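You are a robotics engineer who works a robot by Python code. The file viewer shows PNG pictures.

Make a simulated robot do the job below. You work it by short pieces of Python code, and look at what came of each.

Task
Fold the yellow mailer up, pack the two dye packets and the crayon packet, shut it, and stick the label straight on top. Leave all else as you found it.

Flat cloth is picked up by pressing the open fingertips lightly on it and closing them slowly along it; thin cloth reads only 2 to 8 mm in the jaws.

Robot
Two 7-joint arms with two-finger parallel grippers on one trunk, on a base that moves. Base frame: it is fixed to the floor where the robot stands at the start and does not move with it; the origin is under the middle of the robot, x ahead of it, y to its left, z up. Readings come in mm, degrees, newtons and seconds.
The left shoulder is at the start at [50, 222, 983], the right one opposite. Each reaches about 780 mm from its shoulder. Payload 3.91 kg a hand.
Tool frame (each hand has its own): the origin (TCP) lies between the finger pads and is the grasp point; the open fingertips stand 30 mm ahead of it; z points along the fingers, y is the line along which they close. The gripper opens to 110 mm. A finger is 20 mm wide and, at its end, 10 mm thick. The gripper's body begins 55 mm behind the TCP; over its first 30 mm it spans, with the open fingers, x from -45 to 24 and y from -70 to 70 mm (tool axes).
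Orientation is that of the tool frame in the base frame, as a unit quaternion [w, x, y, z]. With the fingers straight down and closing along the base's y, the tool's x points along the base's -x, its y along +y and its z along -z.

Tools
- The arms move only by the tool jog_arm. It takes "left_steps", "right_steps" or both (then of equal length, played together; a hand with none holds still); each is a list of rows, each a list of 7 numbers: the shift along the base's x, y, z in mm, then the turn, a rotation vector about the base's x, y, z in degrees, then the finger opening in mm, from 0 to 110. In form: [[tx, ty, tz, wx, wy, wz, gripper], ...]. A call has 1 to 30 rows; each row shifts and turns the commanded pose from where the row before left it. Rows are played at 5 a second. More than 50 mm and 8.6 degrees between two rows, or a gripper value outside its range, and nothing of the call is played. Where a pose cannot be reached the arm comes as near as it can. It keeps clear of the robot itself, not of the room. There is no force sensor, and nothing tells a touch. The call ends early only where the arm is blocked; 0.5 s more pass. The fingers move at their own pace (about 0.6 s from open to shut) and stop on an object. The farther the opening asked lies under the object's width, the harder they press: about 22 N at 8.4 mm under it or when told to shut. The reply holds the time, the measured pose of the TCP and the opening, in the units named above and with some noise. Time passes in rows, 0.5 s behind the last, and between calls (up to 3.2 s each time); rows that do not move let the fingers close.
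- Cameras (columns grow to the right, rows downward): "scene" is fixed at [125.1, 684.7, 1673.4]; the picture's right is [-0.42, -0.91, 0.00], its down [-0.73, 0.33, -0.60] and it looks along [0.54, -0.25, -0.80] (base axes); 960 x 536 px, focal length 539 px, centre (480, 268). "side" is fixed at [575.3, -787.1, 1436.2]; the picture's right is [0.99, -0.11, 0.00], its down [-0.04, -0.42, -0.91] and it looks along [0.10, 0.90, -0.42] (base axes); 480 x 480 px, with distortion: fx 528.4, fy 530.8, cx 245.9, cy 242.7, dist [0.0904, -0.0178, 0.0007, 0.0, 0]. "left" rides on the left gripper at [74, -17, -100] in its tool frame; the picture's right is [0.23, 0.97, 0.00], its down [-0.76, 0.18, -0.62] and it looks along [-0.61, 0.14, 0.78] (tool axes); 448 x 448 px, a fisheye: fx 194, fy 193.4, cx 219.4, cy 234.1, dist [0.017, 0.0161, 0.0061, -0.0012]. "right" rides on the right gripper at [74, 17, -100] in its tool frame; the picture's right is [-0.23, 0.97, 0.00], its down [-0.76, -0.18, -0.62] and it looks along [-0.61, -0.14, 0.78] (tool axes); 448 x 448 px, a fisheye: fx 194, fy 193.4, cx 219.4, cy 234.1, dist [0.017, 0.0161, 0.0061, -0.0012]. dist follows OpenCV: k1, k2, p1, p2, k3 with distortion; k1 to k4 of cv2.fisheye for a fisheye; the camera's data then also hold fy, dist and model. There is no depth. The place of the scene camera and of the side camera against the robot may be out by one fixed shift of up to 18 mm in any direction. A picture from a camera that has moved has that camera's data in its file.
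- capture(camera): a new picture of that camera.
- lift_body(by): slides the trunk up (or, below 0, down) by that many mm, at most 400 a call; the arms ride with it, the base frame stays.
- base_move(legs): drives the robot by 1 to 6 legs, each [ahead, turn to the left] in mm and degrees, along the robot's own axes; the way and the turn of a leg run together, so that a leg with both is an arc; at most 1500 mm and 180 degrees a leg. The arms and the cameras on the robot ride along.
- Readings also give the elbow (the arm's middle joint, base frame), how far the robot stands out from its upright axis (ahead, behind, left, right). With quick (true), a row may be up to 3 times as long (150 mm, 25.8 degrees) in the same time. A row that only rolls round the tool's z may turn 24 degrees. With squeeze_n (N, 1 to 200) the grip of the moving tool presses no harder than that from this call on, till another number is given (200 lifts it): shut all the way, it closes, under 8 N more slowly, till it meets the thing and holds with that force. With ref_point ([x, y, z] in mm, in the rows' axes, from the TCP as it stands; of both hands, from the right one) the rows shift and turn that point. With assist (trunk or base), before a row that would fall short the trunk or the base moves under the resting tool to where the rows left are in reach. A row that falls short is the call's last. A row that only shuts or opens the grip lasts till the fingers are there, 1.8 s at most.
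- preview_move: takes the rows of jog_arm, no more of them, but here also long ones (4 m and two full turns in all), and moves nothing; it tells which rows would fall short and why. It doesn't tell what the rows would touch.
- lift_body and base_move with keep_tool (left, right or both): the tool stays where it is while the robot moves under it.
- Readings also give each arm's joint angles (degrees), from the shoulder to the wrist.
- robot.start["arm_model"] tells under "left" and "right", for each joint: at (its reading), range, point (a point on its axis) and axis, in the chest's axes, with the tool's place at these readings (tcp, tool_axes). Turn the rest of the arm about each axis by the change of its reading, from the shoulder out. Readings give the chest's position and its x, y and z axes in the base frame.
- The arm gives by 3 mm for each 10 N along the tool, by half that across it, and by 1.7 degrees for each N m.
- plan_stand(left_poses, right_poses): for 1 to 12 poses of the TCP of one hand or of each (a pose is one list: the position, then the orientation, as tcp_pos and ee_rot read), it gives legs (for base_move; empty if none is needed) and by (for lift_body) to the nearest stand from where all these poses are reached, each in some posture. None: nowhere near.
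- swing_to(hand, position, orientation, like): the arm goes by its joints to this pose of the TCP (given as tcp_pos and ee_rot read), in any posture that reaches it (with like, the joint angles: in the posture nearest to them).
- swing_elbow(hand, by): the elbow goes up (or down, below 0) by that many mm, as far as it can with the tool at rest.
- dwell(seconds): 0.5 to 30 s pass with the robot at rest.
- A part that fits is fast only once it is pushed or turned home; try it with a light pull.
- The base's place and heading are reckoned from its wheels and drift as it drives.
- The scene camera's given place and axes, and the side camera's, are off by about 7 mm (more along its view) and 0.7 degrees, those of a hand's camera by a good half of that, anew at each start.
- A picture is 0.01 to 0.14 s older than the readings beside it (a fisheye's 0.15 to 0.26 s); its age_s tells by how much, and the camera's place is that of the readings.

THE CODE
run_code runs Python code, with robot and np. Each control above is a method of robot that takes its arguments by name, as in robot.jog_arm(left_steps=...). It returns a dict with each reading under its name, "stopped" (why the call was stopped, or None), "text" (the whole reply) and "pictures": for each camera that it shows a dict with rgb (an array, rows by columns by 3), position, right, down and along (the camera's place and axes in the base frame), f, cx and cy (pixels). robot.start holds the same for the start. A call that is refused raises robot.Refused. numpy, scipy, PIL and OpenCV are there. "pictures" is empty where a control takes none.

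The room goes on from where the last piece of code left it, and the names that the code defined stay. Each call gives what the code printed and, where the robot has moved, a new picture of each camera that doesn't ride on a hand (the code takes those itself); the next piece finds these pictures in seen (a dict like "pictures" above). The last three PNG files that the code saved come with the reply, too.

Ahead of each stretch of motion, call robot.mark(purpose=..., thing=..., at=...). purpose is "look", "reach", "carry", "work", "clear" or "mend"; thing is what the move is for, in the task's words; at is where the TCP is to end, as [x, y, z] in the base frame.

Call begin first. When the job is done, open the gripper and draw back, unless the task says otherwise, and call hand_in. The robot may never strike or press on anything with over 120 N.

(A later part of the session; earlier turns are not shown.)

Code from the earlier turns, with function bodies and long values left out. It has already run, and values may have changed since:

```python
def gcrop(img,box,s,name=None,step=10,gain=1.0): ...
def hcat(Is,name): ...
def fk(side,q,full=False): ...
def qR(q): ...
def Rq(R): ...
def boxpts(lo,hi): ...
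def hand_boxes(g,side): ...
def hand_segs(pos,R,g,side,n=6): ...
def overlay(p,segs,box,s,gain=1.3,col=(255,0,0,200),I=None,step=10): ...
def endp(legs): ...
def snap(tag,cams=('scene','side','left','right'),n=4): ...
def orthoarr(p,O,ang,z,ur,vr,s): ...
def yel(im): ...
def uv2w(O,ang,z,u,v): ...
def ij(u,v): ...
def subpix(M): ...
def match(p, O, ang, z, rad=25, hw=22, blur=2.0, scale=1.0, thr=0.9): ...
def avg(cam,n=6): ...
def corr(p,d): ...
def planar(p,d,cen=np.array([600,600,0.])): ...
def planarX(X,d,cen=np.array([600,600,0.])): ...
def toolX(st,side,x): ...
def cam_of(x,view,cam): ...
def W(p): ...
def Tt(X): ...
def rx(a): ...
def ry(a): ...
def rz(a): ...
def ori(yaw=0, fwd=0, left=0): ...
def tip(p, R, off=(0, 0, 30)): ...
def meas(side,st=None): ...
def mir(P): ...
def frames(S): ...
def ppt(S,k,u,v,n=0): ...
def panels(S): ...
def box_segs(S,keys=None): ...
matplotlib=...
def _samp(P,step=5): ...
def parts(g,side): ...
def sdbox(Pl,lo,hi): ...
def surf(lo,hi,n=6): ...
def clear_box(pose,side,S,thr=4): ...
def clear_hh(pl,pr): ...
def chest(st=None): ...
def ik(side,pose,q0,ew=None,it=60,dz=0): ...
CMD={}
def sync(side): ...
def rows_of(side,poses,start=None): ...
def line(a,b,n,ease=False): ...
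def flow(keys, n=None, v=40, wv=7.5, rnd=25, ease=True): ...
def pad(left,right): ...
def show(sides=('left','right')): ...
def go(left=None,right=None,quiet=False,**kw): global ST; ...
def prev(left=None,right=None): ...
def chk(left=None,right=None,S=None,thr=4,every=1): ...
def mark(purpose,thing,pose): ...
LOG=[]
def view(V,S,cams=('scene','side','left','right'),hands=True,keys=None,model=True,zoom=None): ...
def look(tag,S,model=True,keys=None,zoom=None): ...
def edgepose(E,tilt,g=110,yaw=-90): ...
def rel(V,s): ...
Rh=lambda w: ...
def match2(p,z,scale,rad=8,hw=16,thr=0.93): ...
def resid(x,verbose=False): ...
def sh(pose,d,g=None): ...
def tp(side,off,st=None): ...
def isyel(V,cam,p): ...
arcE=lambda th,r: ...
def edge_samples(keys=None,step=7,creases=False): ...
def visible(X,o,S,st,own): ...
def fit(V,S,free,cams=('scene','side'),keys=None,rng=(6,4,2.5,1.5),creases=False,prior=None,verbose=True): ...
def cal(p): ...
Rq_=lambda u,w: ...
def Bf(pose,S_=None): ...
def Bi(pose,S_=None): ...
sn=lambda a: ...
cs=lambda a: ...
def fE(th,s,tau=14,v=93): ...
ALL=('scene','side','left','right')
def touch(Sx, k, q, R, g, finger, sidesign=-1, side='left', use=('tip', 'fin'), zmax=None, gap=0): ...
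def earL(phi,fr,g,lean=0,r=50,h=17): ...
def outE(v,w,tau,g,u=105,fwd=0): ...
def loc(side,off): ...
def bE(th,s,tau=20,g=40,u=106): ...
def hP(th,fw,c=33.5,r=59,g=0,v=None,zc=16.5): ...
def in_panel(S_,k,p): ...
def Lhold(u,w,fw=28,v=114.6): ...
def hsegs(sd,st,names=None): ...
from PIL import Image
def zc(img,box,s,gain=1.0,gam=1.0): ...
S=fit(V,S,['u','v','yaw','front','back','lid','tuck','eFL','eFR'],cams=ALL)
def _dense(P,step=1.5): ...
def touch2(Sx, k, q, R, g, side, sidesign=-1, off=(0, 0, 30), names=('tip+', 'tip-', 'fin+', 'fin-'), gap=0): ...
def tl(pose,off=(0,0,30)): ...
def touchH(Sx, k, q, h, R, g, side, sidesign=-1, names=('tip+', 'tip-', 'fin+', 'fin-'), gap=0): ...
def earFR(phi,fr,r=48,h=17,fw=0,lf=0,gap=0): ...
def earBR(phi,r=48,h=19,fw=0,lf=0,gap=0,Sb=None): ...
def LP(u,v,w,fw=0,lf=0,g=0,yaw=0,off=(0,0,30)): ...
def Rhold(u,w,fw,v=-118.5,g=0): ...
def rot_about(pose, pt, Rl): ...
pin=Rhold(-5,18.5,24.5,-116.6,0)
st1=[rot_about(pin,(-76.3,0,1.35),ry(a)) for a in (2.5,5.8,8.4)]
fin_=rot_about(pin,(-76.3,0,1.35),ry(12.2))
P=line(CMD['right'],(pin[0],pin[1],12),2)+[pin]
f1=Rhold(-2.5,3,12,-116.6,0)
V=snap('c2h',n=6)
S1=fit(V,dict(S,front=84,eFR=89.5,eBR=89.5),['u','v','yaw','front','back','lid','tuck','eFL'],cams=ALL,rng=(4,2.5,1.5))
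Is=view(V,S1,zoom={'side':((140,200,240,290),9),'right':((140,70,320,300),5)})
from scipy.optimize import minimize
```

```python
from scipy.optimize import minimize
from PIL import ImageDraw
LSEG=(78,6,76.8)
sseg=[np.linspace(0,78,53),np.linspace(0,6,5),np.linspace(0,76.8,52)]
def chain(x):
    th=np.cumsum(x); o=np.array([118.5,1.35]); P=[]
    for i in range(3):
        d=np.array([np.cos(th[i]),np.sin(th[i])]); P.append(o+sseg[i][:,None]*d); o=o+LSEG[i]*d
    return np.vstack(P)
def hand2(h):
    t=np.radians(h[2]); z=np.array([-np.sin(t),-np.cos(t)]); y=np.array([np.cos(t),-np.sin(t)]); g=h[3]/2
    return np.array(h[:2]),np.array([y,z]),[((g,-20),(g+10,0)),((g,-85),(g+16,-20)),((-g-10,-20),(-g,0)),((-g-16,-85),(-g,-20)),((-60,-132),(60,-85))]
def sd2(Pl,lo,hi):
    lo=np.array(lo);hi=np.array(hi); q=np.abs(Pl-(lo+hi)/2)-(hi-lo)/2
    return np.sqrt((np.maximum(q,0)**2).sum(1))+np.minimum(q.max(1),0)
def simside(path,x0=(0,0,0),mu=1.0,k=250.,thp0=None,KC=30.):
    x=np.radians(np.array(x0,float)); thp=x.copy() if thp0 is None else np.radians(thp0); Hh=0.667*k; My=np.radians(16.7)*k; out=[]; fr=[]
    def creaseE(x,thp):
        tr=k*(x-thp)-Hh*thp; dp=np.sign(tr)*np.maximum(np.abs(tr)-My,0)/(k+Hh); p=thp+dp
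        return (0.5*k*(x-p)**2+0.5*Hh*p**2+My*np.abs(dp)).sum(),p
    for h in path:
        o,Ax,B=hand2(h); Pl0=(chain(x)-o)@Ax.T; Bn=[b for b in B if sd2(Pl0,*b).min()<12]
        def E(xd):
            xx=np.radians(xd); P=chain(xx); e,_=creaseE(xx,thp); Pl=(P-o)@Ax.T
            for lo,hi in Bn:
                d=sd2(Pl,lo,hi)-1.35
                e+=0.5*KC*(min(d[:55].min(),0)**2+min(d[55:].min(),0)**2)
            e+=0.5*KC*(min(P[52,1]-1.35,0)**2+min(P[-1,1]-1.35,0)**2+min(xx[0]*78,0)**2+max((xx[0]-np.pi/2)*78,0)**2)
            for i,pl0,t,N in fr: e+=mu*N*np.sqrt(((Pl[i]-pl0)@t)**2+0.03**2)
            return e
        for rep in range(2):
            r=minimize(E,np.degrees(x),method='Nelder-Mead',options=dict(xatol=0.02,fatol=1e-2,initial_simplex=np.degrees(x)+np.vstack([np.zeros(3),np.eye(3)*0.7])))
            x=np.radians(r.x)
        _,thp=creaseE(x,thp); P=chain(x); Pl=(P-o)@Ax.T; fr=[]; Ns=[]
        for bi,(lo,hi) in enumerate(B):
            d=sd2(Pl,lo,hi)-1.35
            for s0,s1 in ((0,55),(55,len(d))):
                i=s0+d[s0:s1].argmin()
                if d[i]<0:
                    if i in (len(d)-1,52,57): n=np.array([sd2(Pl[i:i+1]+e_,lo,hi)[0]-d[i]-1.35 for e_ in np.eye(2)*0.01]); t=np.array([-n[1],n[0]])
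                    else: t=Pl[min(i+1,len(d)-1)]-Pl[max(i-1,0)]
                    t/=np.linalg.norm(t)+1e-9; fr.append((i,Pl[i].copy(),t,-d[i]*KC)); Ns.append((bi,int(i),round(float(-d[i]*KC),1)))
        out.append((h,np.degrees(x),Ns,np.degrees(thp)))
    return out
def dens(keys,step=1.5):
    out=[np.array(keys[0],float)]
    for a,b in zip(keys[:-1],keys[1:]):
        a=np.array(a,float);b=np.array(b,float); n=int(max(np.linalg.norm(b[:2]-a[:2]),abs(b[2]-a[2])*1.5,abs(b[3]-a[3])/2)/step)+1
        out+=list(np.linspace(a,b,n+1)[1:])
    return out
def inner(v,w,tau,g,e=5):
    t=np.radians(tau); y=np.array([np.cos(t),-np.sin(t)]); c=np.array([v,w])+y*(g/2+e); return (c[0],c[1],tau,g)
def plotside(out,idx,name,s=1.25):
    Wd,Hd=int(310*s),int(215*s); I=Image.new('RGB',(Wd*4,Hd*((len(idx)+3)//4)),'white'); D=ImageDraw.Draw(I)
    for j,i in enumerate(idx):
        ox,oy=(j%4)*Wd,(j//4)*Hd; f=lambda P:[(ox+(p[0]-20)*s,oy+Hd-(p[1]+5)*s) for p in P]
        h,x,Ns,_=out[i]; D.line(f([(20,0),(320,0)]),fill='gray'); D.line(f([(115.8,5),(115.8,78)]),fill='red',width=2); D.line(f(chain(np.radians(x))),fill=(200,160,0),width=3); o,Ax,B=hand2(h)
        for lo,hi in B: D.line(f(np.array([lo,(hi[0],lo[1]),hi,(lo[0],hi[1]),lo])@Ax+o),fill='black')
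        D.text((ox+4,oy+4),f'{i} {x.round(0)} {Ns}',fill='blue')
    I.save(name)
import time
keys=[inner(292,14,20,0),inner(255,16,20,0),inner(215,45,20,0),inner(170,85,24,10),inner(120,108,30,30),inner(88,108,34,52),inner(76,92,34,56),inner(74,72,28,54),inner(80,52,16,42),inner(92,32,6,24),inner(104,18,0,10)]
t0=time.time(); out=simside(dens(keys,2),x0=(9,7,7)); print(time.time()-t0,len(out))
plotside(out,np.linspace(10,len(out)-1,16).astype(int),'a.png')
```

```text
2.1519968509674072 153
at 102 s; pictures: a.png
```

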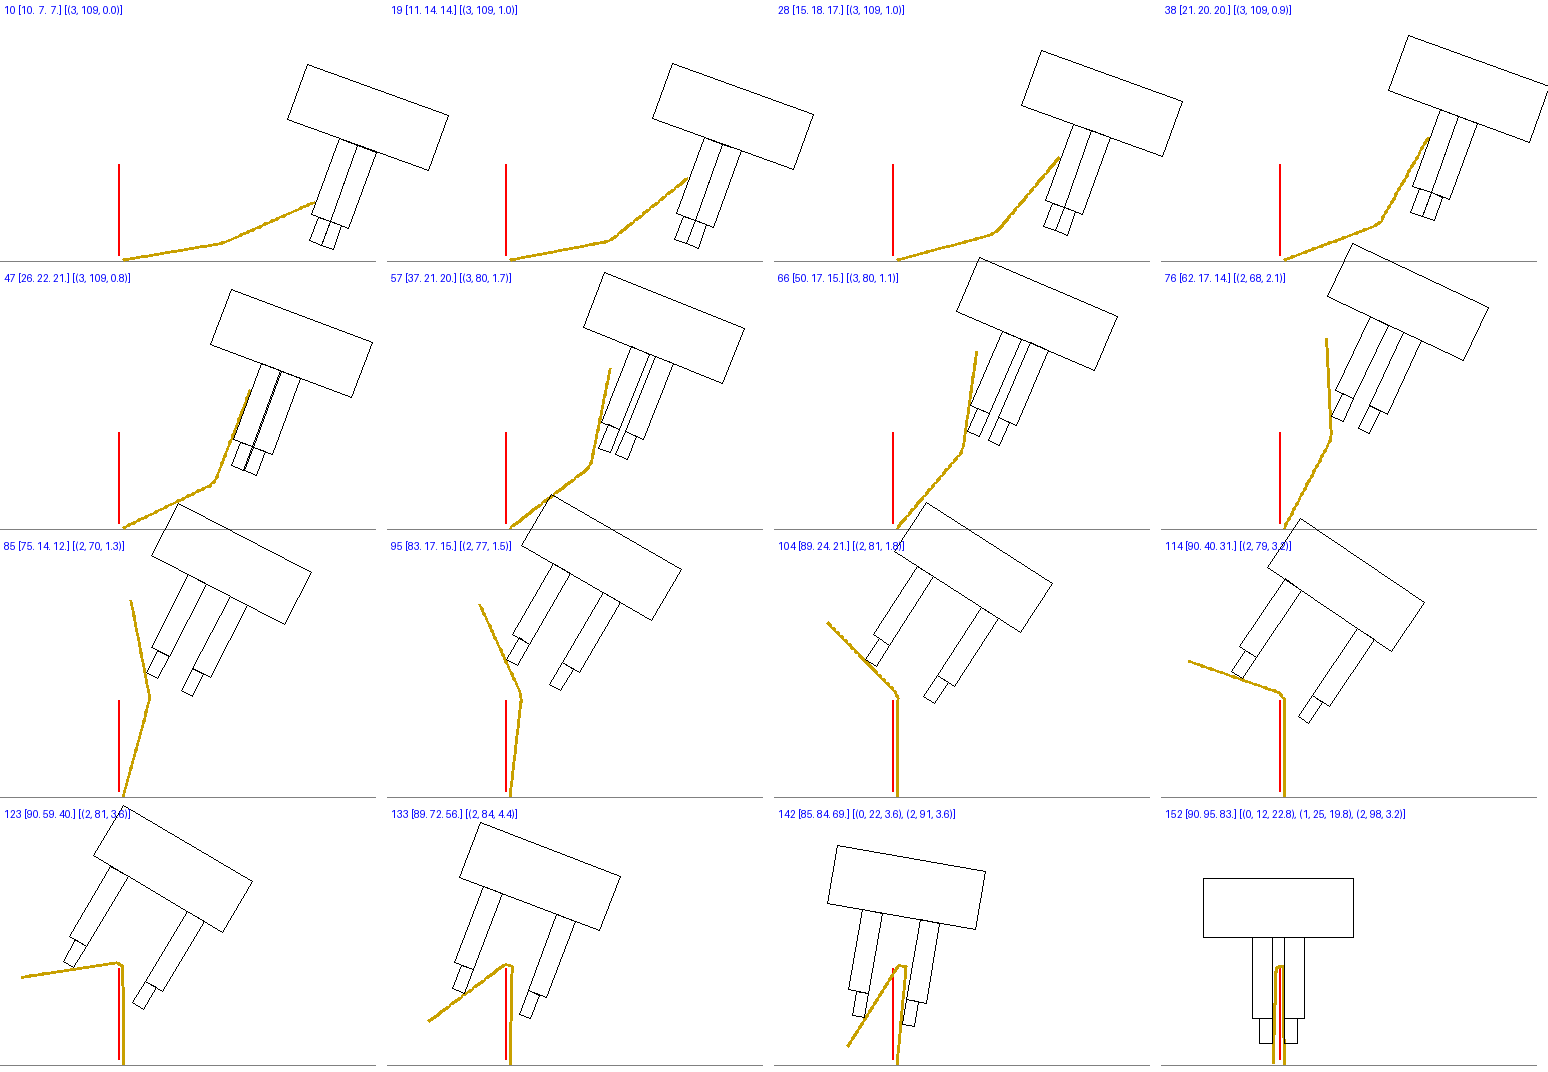

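```python
keysS=[inner(290,13,20,0),inner(274,14,20,0),inner(252,23,22,0),inner(222,34,25,0),inner(192,50,28,0),inner(160,72,28,8),inner(133,90,28,20),inner(108,110,28,36),inner(84,110,28,50),inner(72,94,28,52),inner(70,72,25,50),inner(76,48,16,44),inner(88,26,6,30),inner(102,12,0,14)]
for mu,x0 in ((0.5,(0,13,13)),(1.0,(0,13,13)),(1.6,(0,13,13)),(1.6,(0,9,9)),(1.0,(0,20,20))):
    out=simside(dens(keysS,2),x0=x0,mu=mu)
    print(mu,x0,'maxN',max(max([n[2] for n in o[2]]+[0]) for o in out[:-8]),[tuple(out[i][1].round(0).astype(int).tolist()) for i in np.linspace(20,len(out)-1,12).astype(int)])
    if mu==1.6 and x0[1]==13: plotside(out,np.linspace(8,len(out)-1,16).astype(int),'a.png')
    if mu==0.5: plotside(out,np.linspace(8,len(out)-1,16).astype(int),'b.png')
```

```text
0.5 (0, 13, 13) maxN 7.4 [(6, 19, 18), (12, 23, 22), (22, 24, 22), (40, 20, 18), (59, 14, 13), (76, 16, 14), (82, 24, 22), (83, 32, 30), (87, 43, 39), (90, 62, 50), (83, 78, 68), (89, 92, 84)]
1.0 (0, 13, 13) maxN 8.7 [(0, 23, 23), (8, 26, 25), (16, 30, 29), (26, 56, 38), (42, 61, 41), (59, 54, 37), (76, 37, 23), (77, 43, 29), (87, 47, 34), (90, 64, 48), (84, 81, 65), (89, 94, 82)]
1.6 (0, 13, 13) maxN 10.3 [(0, 22, 24), (0, 31, 31), (3, 43, 38), (14, 56, 47), (30, 59, 49), (47, 55, 46), (64, 45, 36), (78, 39, 31), (87, 43, 39), (90, 65, 47), (89, 83, 63), (89, 97, 79)]
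1.6 (0, 9, 9) maxN 242.5 [(-1, -80, 120), (-3, -102, 161), (-1, -75, 144), (0, 2, 85), (9, 18, 74), (21, 17, 73), (36, 15, 64), (45, 16, 63), (44, 33, 73), (37, 85, 45), (29, 95, 51), (19, 94, 67)]
1.0 (0, 20, 20) maxN 16.8 [(1, 22, 22), (5, 28, 28), (10, 35, 34), (21, 52, 46), (37, 57, 48), (54, 52, 44), (71, 39, 32), (75, 41, 34), (87, 43, 39), (90, 62, 50), (84, 81, 65), (89, 94, 82)]
at 102 s; pictures: b.png, a.png
```

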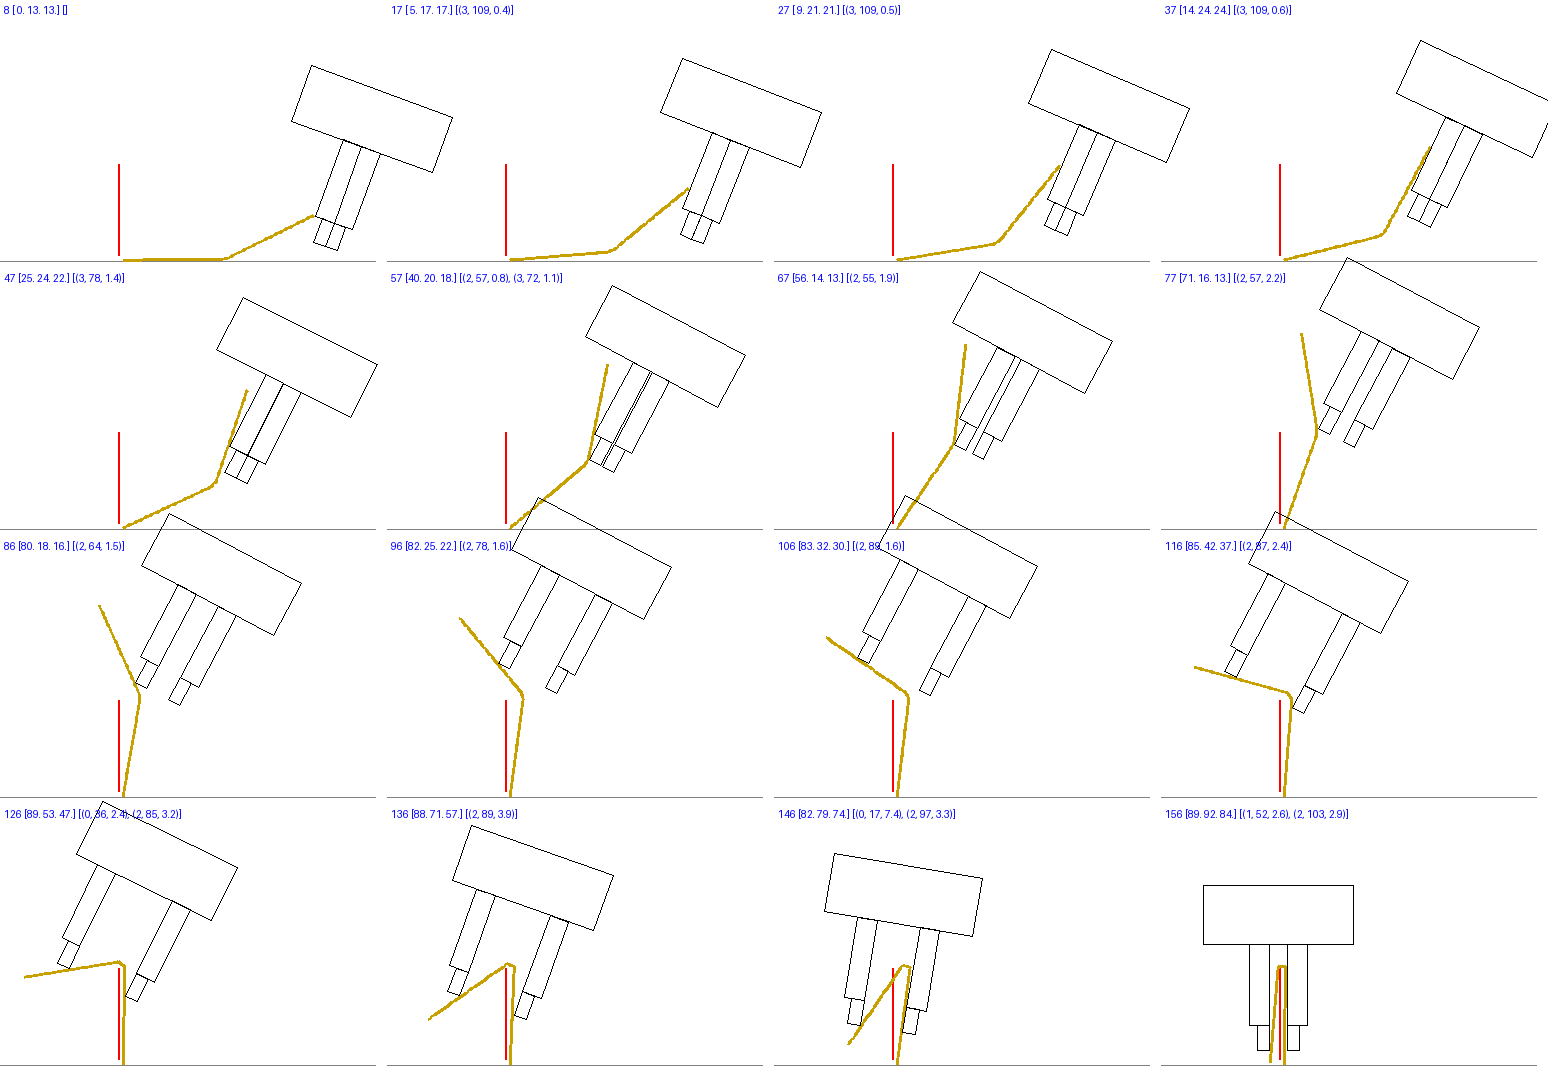

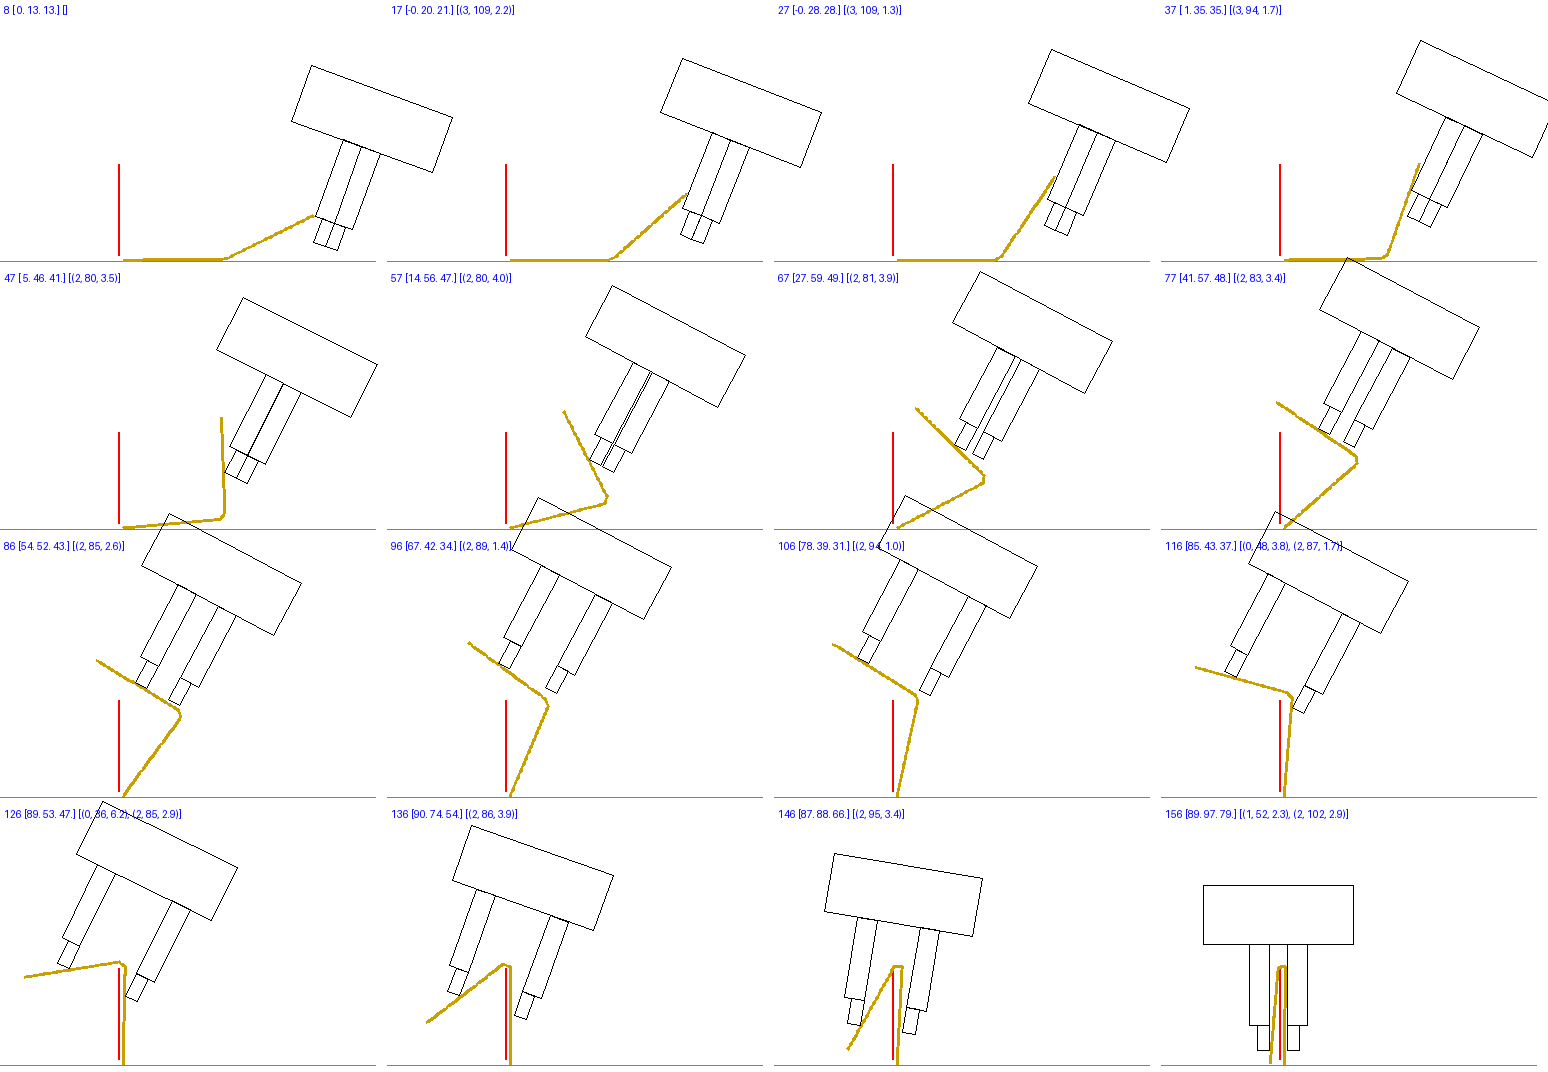

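```python
for t,c,m in LOG[15:21]:
    p,R,g=m['left']; print(t,'g',c['left'][2],g,'outer pad',(p+R@np.array([0,g/2,30])).round(1),'err',(p-c['left'][0]).round(1))
def outer(v,w,tau,g):
    t=np.radians(tau); y=np.array([np.cos(t),-np.sin(t)]); c=np.array([v,w])-y*(g/2); return (c[0],c[1],tau,g)
keysS1=[inner(290,10,20,0),inner(279,11,20,0),inner(266,26,20,0),inner(240,58,22,0),inner(215,80,24,0),inner(170,104,26,12),inner(124,116,28,32)]
keysS2=[inner(96,114,28,48),outer(120.3,76,28,52),outer(120.3,60,26,50),outer(120.3,42,20,46),outer(120.3,24,10,34),outer(120.5,10,1,20)]
for mu,x0 in ((0.5,(0,13,13)),(1.0,(0,13,13)),(1.6,(0,13,13)),(1.6,(0,9,9)),(1.0,(0,20,20)),(1.6,(0,20,20))):
    out=simside(dens(keysS1+keysS2,2),x0=x0,mu=mu)
    print(mu,x0,'maxN',max(max([n[2] for n in o[2]]+[0]) for o in out[:-8]),[tuple(out[i][1].round(0).astype(int).tolist()) for i in np.linspace(20,len(out)-1,12).astype(int)])
    if mu==1.6 and x0[1]==13: plotside(out,np.linspace(8,len(out)-1,16).astype(int),'a.png')
    if mu==1.6 and x0[1]==9: plotside(out,np.linspace(8,len(out)-1,16).astype(int),'b.png')
```

```text
54.3 g 10 9.8 outer pad [-51.4 167.9  31.7] err [-0.1  0.4  0.7]
57.1 g 108.0 107.5 outer pad [ 43.8 184.9   0.1] err [1.1 0.2 0.6]
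62.4 g 0 94.0 outer pad [ 42.4 178.3   0. ] err [ 1.   3.9 -0.5]
66.8 g 0 94.1 outer pad [ 39.6 142.1  61.2] err [0.8 3.4 2.6]
69.0 g 40.0 39.8 outer pad [ 45.1 194.9  27. ] err [1.7 1.  1. ]
72.0 g 40 39.9 outer pad [32.3 58.6 19.5] err [-1.5  1.9  0.9]
0.5 (0, 13, 13) maxN 111.1 [(0, 19, 20), (3, 26, 26), (9, 30, 29), (19, 34, 33), (30, 38, 36), (45, 39, 37), (59, 40, 37), (69, 44, 39), (18, 93, 41), (8, 98, 53), (3, 101, 64), (1, 105, 74)]
1.0 (0, 13, 13) maxN 25.8 [(0, 19, 20), (3, 26, 26), (9, 30, 29), (17, 35, 34), (29, 39, 37), (41, 43, 39), (54, 44, 39), (64, 52, 36), (68, 99, 49), (49, 96, 64), (30, 97, 74), (0, 92, 87)]
1.6 (0, 13, 13) maxN 42.0 [(0, 19, 20), (3, 26, 26), (9, 30, 29), (17, 35, 34), (28, 40, 37), (40, 43, 39), (53, 44, 40), (64, 52, 37), (70, 115, 37), (55, 112, 52), (35, 111, 61), (6, 109, 71)]
1.6 (0, 9, 9) maxN 40.2 [(0, 15, 24), (3, 26, 26), (9, 30, 29), (17, 36, 33), (28, 40, 37), (40, 43, 39), (53, 44, 40), (64, 52, 37), (70, 115, 37), (55, 112, 52), (35, 111, 61), (6, 109, 71)]
1.0 (0, 20, 20) maxN 55.8 [(1, 21, 21), (6, 26, 25), (14, 29, 28), (22, 32, 31), (32, 36, 35), (44, 39, 38), (57, 40, 39), (68, 46, 39), (67, 103, 44), (48, 103, 57), (26, 103, 66), (0, 100, 79)]
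1.6 (0, 20, 20) maxN 64.3 [(1, 22, 22), (6, 26, 26), (13, 29, 28), (22, 32, 31), (32, 37, 35), (44, 40, 38), (57, 40, 39), (67, 46, 39), (67, 106, 40), (55, 113, 51), (35, 112, 60), (6, 110, 70)]
at 102 s; pictures: a.png, b.png
```

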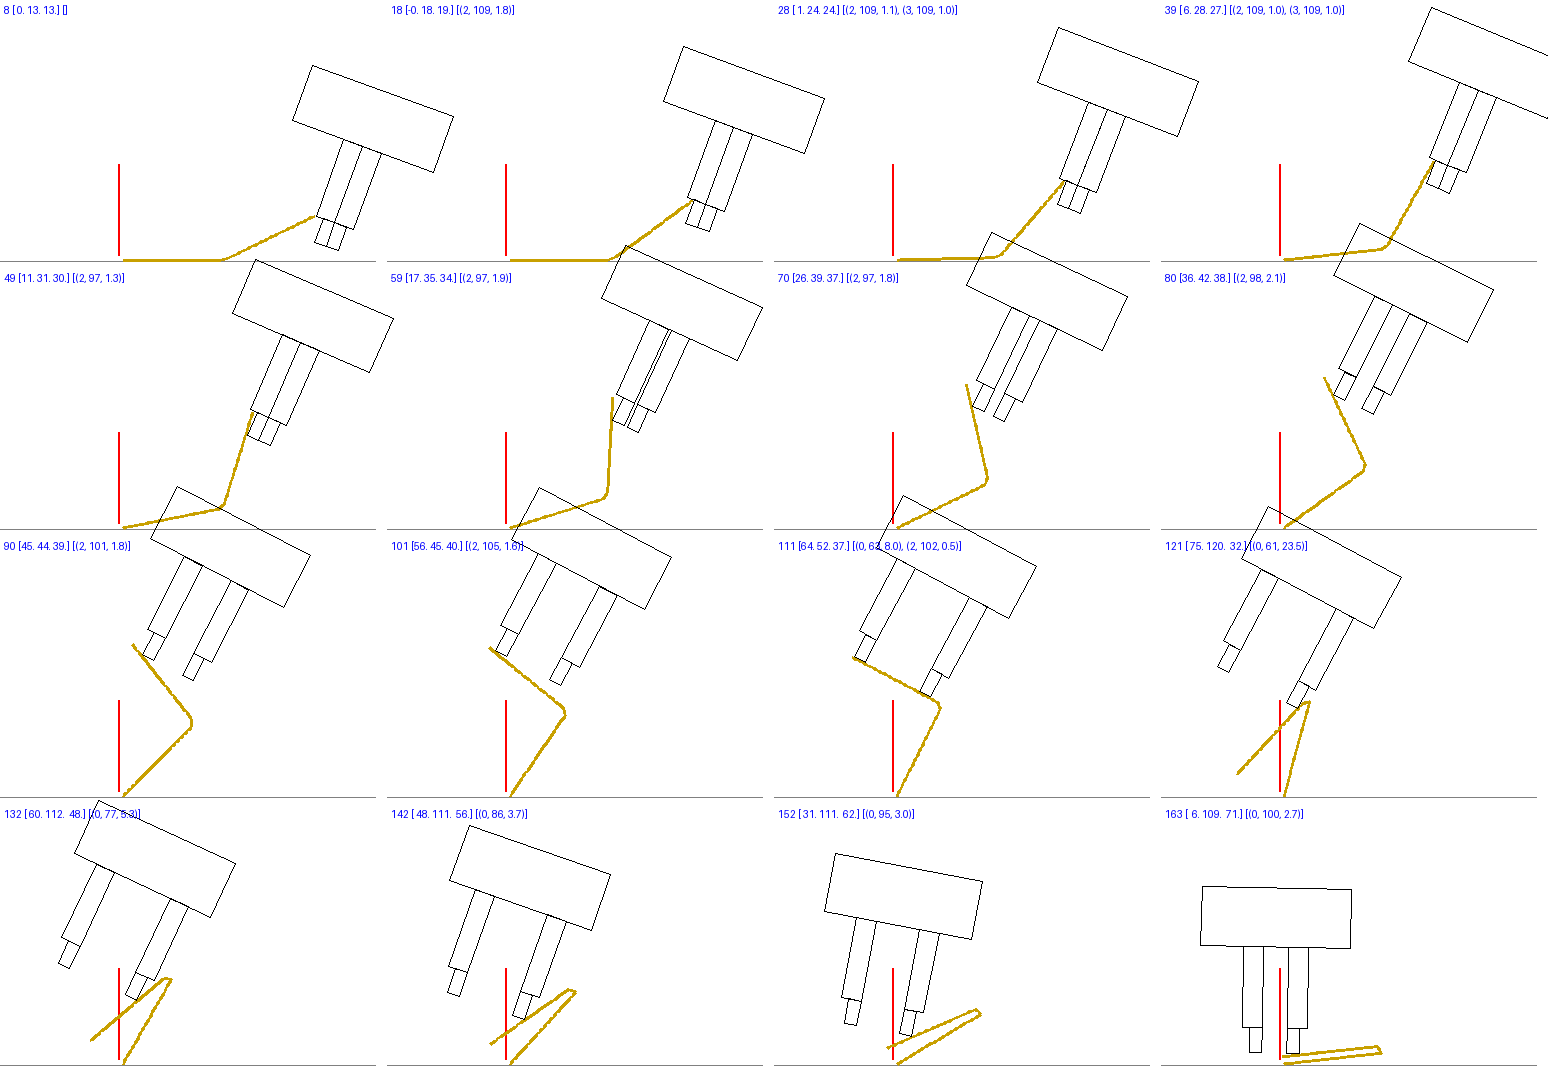

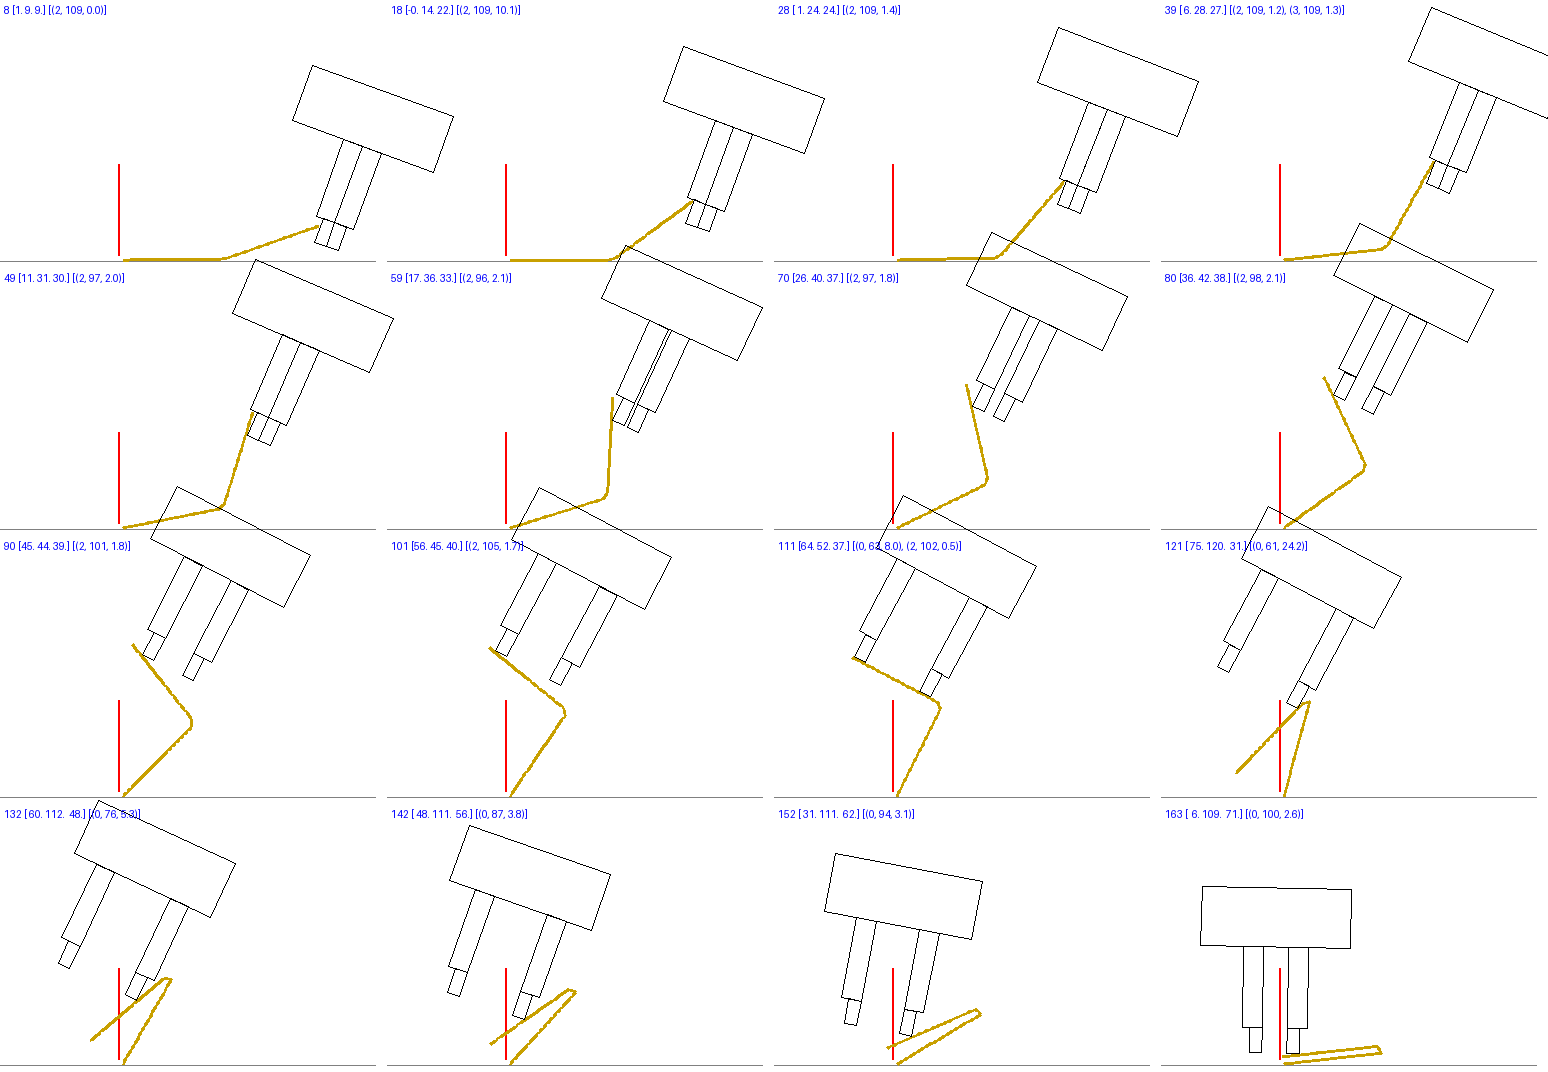

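```python
keysS1=[inner(292,10,24,0),inner(278,11,24,0),inner(257,26,25,0),inner(228,44,26,0),inner(195,62,26,25),inner(160,86,26,62),inner(122,106,26,84)]
keysS2=[inner(90,108,26,78),outer(120.3,72,26,54),outer(120.3,58,24,50),outer(120.3,42,19,46),outer(120.3,24,10,34),outer(120.5,10,1,20)]
for mu,x0 in ((0.5,(0,13,13)),(1.0,(0,13,13)),(1.6,(0,13,13)),(1.6,(0,11,11)),(1.0,(0,20,20)),(1.6,(0,17,17))):
    out=simside(dens(keysS1+keysS2,2),x0=x0,mu=mu)
    print(mu,x0,'maxN',max(max([n[2] for n in o[2]]+[0]) for o in out[:-8]),[tuple(out[i][1].round(0).astype(int).tolist()) for i in np.linspace(20,len(out)-1,12).astype(int)])
    if mu==1.6 and x0[1]==17: plotside(out,np.linspace(8,len(out)-1,16).astype(int),'a.png')
```

```text
0.5 (0, 13, 13) maxN 10.0 [(5, 17, 17), (10, 22, 21), (20, 25, 24), (45, 23, 20), (67, 22, 19), (78, 25, 22), (86, 28, 25), (90, 33, 30), (90, 44, 38), (90, 66, 52), (88, 80, 68), (89, 89, 82)]
1.0 (0, 13, 13) maxN 7.1 [(2, 20, 20), (7, 24, 24), (15, 30, 29), (28, 47, 39), (43, 49, 42), (59, 44, 37), (75, 40, 33), (90, 35, 28), (89, 44, 38), (90, 68, 50), (88, 80, 68), (89, 92, 78)]
1.6 (0, 13, 13) maxN 8.7 [(0, 21, 21), (0, 29, 29), (3, 38, 38), (14, 52, 48), (29, 53, 49), (46, 50, 46), (62, 47, 43), (76, 44, 39), (89, 42, 40), (90, 69, 49), (90, 84, 64), (89, 94, 77)]
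1.6 (0, 11, 11) maxN 130.1 [(0, -36, 75), (-1, -61, 117), (0, -39, 117), (9, 30, 75), (24, 32, 75), (40, 29, 72), (56, 28, 68), (70, 27, 64), (89, 24, 60), (90, 50, 69), (89, 72, 76), (89, 88, 83)]
1.0 (0, 20, 20) maxN 7.1 [(1, 21, 21), (4, 26, 26), (9, 34, 34), (20, 48, 46), (35, 50, 48), (52, 46, 44), (67, 43, 41), (82, 39, 37), (89, 42, 41), (90, 66, 52), (88, 80, 68), (89, 92, 78)]
1.6 (0, 17, 17) maxN 8.7 [(0, 21, 21), (0, 29, 29), (3, 38, 38), (14, 52, 48), (29, 53, 49), (46, 50, 46), (62, 47, 43), (76, 44, 39), (89, 42, 40), (90, 69, 49), (90, 84, 64), (89, 94, 77)]
at 102 s; pictures: a.png
```

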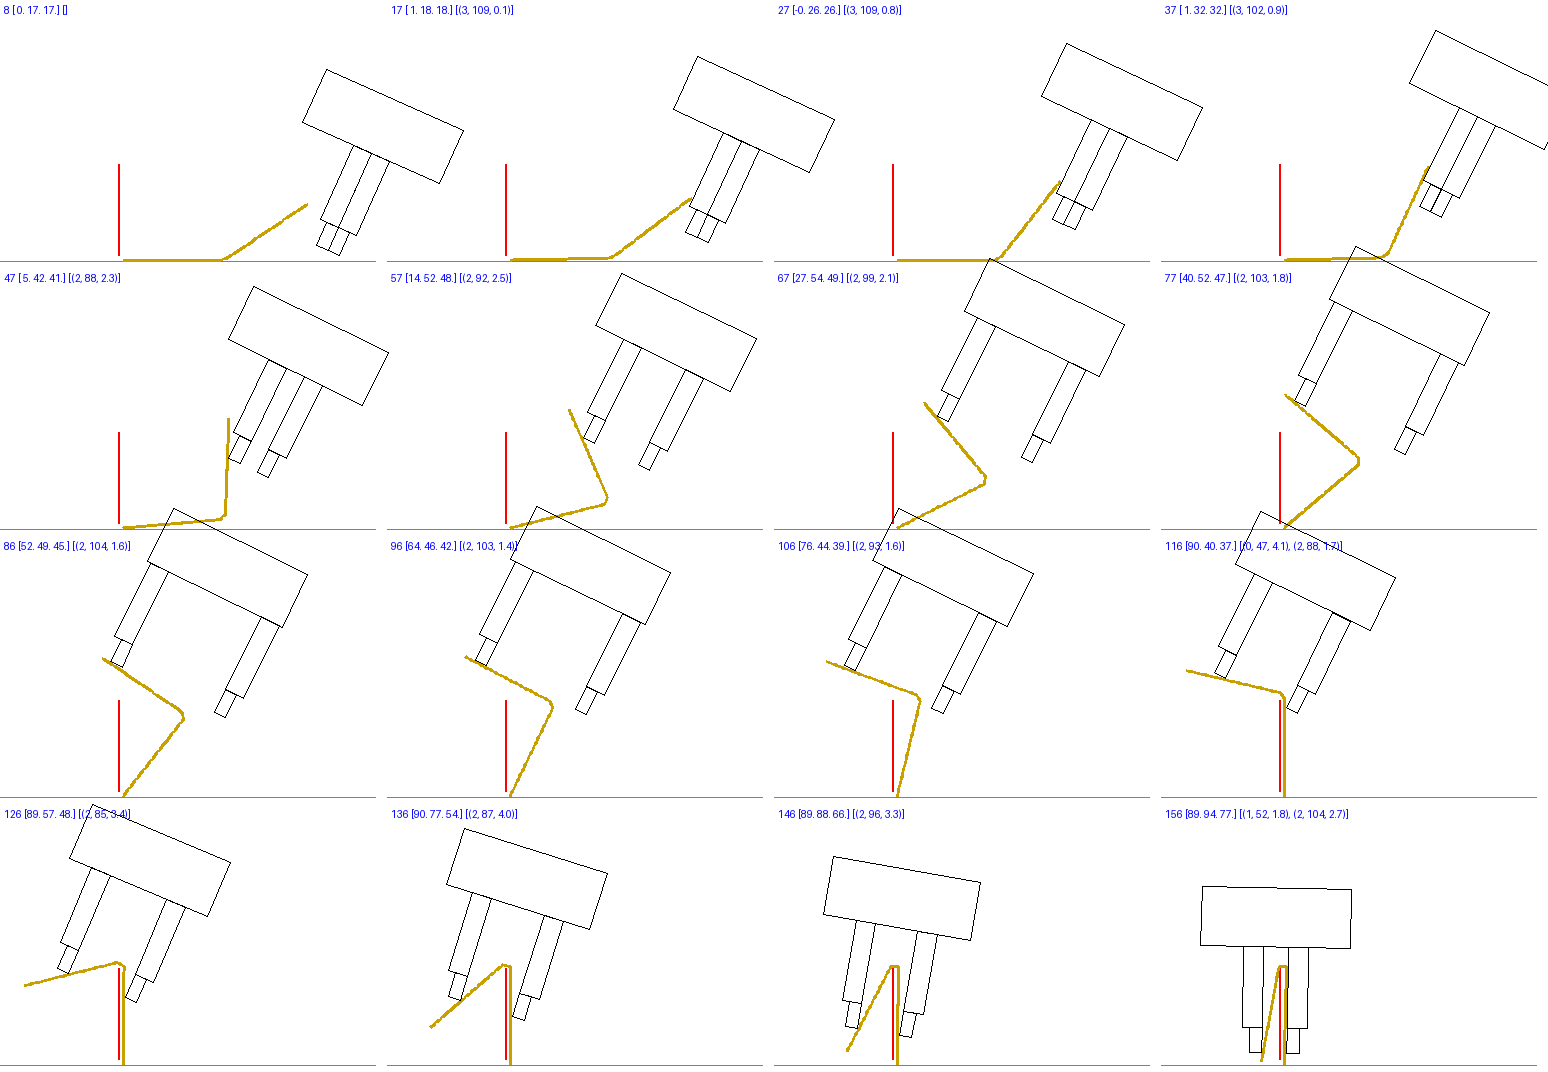

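```python
S.update(u=-83.3,v=-1.8,yaw=-2.4,front=85.5,back=85,eFR=89.5,eBR=89.5,eFL=81.5,eBL=82,lid=0)
l0=CMD['left']; l1=sh(l0,(0,0,9)); l2=(l1[0],l1[1],26)
pre=outE(285.5,9,3.8,64,u=0)
PL=[sh(l0,(0,0,5)),l1,l2]+flow([l2,LP(16,122,92,14,0,30),LP(8,165,98,6,-2,50),outE(283,60,3.8,64,u=0),pre],v=40,rnd=16)
f2=Rhold(-3.2,-4.2,10,-116.6,0)
PR=[CMD['right']]*3+line(CMD['right'],f2,2)
chk(PL,PR,S,thr=3)
mark('reach','free edge of the left side wall',pre)
go(left=PL,right=PR,squeeze_n=200)
print(loc('right',(10,0,30)),loc('left',(0,32,30)))
V=snap('c2i',n=6)
S1=fit(V,S,['u','v','yaw','front','back','lid','tuck','eFL','eBL'],cams=ALL,rng=(5,3,2,1.5))
Is=view(V,S1); Is[0].save('a.png'); Is[1].save('b.png'); hcat(Is[2:],'c.png')
```

```text
left 12 rows; max step 35.8 6.0
right 12 rows; max step 3.7 1.0
0 (114.6, 'body/body') ('L', {'tip+/base': -1.3, 'tip-/base': -1.3, 'tip+/eBL': -2.8, 'fin+/eBL': -6.6, 'fin+/eFL': -0.5, 'body/eFL': 2.8, 'tip+/oL': -1.3, 'tip+/table': 0.5, 'tip-/table': 0.5}) ('R', {'tip+/base': 1.3, 'tip-/base': 1.0, 'tip+/eBR': -0.8, 'tip-/eBR': -0.9, 'fin+/eBR': -0.7, 'fin-/eBR': -0.9, 'tip+/eFR': -0.6, 'tip-/eFR': -0.9, 'fin+/eFR': -0.6, 'fin-/eFR': -0.9, 'tip+/oR': 2.1, 'tip-/oR': 1.0, 'tip+/table': 3.0, 'tip-/table': 3.0})
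1 (114.6, 'body/body') ('L', {'tip+/base': 2.5, 'tip-/base': 2.5, 'tip+/eBL': -2.8, 'fin+/eBL': -6.9, 'fin+/eFL': 0.7, 'tip+/oL': 2.5}) ('R', {'tip+/base': 1.3, 'tip-/base': 1.0, 'tip+/eBR': -0.8, 'tip-/eBR': -0.9, 'fin+/eBR': -0.7, 'fin-/eBR': -0.9, 'tip+/eFR': -0.6, 'tip-/eFR': -0.9, 'fin+/eFR': -0.6, 'fin-/eFR': -0.9, 'tip+/oR': 2.1, 'tip-/oR': 1.0, 'tip+/table': 3.0, 'tip-/table': 3.0})
2 (114.6, 'body/body') ('L', {'tip-/base': 2.5, 'tip+/eBL': 1.3, 'fin+/eBL': 1.1, 'fin+/eFL': 1.1, 'tip+/oL': 2.5}) ('R', {'tip+/base': 1.3, 'tip-/base': 1.0, 'tip+/eBR': -0.8, 'tip-/eBR': -0.9, 'fin+/eBR': -0.7, 'fin-/eBR': -0.9, 'tip+/eFR': -0.6, 'tip-/eFR': -0.9, 'fin+/eFR': -0.6, 'fin-/eFR': -0.9, 'tip+/oR': 2.1, 'tip-/oR': 1.0, 'tip+/table': 3.0, 'tip-/table': 3.0})
3 (116.8, 'body/body') ('L', {}) ('R', {'tip+/base': -2.3, 'tip-/base': -2.0, 'tip+/eBR': -0.9, 'tip-/eBR': -0.7, 'fin+/eBR': -0.8, 'fin-/eBR': -0.7, 'tip+/eFR': -0.8, 'tip-/eFR': -0.7, 'fin+/eFR': -0.8, 'fin-/eFR': -0.7, 'body/eFR': 2.5, 'tip+/oR': 1.3, 'tip-/oR': -2.3, 'tip+/table': -0.6, 'tip-/table': -0.6})
4 (121.0, 'body/body') ('L', {}) ('R', {'tip+/base': -3.8, 'tip-/base': -2.7, 'tip+/eBR': -1.0, 'tip-/eBR': -0.6, 'fin+/eBR': -1.0, 'fin-/eBR': -0.6, 'tip+/eFR': -0.9, 'tip-/eFR': -0.6, 'fin+/eFR': -1.0, 'fin-/eFR': -0.6, 'body/eFR': 0.4, 'tip+/oR': 1.2, 'tip-/oR': -5.2, 'tip+/table': -4.2, 'tip-/table': -4.2})
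5 (138.7, 'body/body') ('L', {}) ('R', {'tip+/base': -3.8, 'tip-/base': -2.7, 'tip+/eBR': -1.0, 'tip-/eBR': -0.6, 'fin+/eBR': -1.0, 'fin-/eBR': -0.6, 'tip+/eFR': -0.9, 'tip-/eFR': -0.6, 'fin+/eFR': -1.0, 'fin-/eFR': -0.6, 'body/eFR': 0.4, 'tip+/oR': 1.2, 'tip-/oR': -5.2, 'tip+/table': -4.2, 'tip-/table': -4.2})
6 (175.0, 'body/body') ('L', {}) ('R', {'tip+/base': -3.8, 'tip-/base': -2.7, 'tip+/eBR': -1.0, 'tip-/eBR': -0.6, 'fin+/eBR': -1.0, 'fin-/eBR': -0.6, 'tip+/eFR': -0.9, 'tip-/eFR': -0.6, 'fin+/eFR': -1.0, 'fin-/eFR': -0.6, 'body/eFR': 0.4, 'tip+/oR': 1.2, 'tip-/oR': -5.2, 'tip+/table': -4.2, 'tip-/table': -4.2})
7 (205.5, 'body/body') ('L', {}) ('R', {'tip+/base': -3.8, 'tip-/base': -2.7, 'tip+/eBR': -1.0, 'tip-/eBR': -0.6, 'fin+/eBR': -1.0, 'fin-/eBR': -0.6, 'tip+/eFR': -0.9, 'tip-/eFR': -0.6, 'fin+/eFR': -1.0, 'fin-/eFR': -0.6, 'body/eFR': 0.4, 'tip+/oR': 1.2, 'tip-/oR': -5.2, 'tip+/table': -4.2, 'tip-/table': -4.2})
8 (236.7, 'body/body') ('L', {}) ('R', {'tip+/base': -3.8, 'tip-/base': -2.7, 'tip+/eBR': -1.0, 'tip-/eBR': -0.6, 'fin+/eBR': -1.0, 'fin-/eBR': -0.6, 'tip+/eFR': -0.9, 'tip-/eFR': -0.6, 'fin+/eFR': -1.0, 'fin-/eFR': -0.6, 'body/eFR': 0.4, 'tip+/oR': 1.2, 'tip-/oR': -5.2, 'tip+/table': -4.2, 'tip-/table': -4.2})
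9 (257.8, 'body/body') ('L', {}) ('R', {'tip+/base': -3.8, 'tip-/base': -2.7, 'tip+/eBR': -1.0, 'tip-/eBR': -0.6, 'fin+/eBR': -1.0, 'fin-/eBR': -0.6, 'tip+/eFR': -0.9, 'tip-/eFR': -0.6, 'fin+/eFR': -1.0, 'fin-/eFR': -0.6, 'body/eFR': 0.4, 'tip+/oR': 1.2, 'tip-/oR': -5.2, 'tip+/table': -4.2, 'tip-/table': -4.2})
10 (259.3, 'body/body') ('L', {}) ('R', {'tip+/base': -3.8, 'tip-/base': -2.7, 'tip+/eBR': -1.0, 'tip-/eBR': -0.6, 'fin+/eBR': -1.0, 'fin-/eBR': -0.6, 'tip+/eFR': -0.9, 'tip-/eFR': -0.6, 'fin+/eFR': -1.0, 'fin-/eFR': -0.6, 'body/eFR': 0.4, 'tip+/oR': 1.2, 'tip-/oR': -5.2, 'tip+/table': -4.2, 'tip-/table': -4.2})
11 (259.9, 'body/body') ('L', {}) ('R', {'tip+/base': -3.8, 'tip-/base': -2.7, 'tip+/eBR': -1.0, 'tip-/eBR': -0.6, 'fin+/eBR': -1.0, 'fin-/eBR': -0.6, 'tip+/eFR': -0.9, 'tip-/eFR': -0.6, 'fin+/eFR': -1.0, 'fin-/eFR': -0.6, 'body/eFR': 0.4, 'tip+/oR': 1.2, 'tip-/oR': -5.2, 'tip+/table': -4.2, 'tip-/table': -4.2})
["left joints allow a turn about the tool's z of: [210.0, -130.0]", "right joints allow a turn about the tool's z of: [120.0, -260.0]"]
t 106.1 chest [-484.  -17.  334.]
left tcp [-71.1 253.9  42. ] err [1.5 0.4 0.9] rot err [-0.1 -0.1  0.1] g 63.6 q [57, 64, -70, 109, 77, -83, 43] elb [-285.  456.  262.]
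right tcp [ -87.6 -118.4   33.4] err [-0.8 -0.   6.3] rot err [ 0.1 -0.3  0.2] g 2.6 q [76, 32, -96, 112, 64, -80, 83] elb [-197. -392.  269.]
[  -3.9 -116.6    2.1] [  1.5 285.9   9.9]
{'u': -82.3, 'v': -1.6, 'yaw': -2.0, 'front': 84.5, 'back': 84.0, 'lid': -0.6, 'tuck': 0.2, 'eFL': 80.0, 'eBL': 80.4} n [('scene', 244), ('side', 168), ('left', 69), ('right', 50)] med 0.28
at 106 s; pictures: scene, side, a.png, b.png, c.png
```

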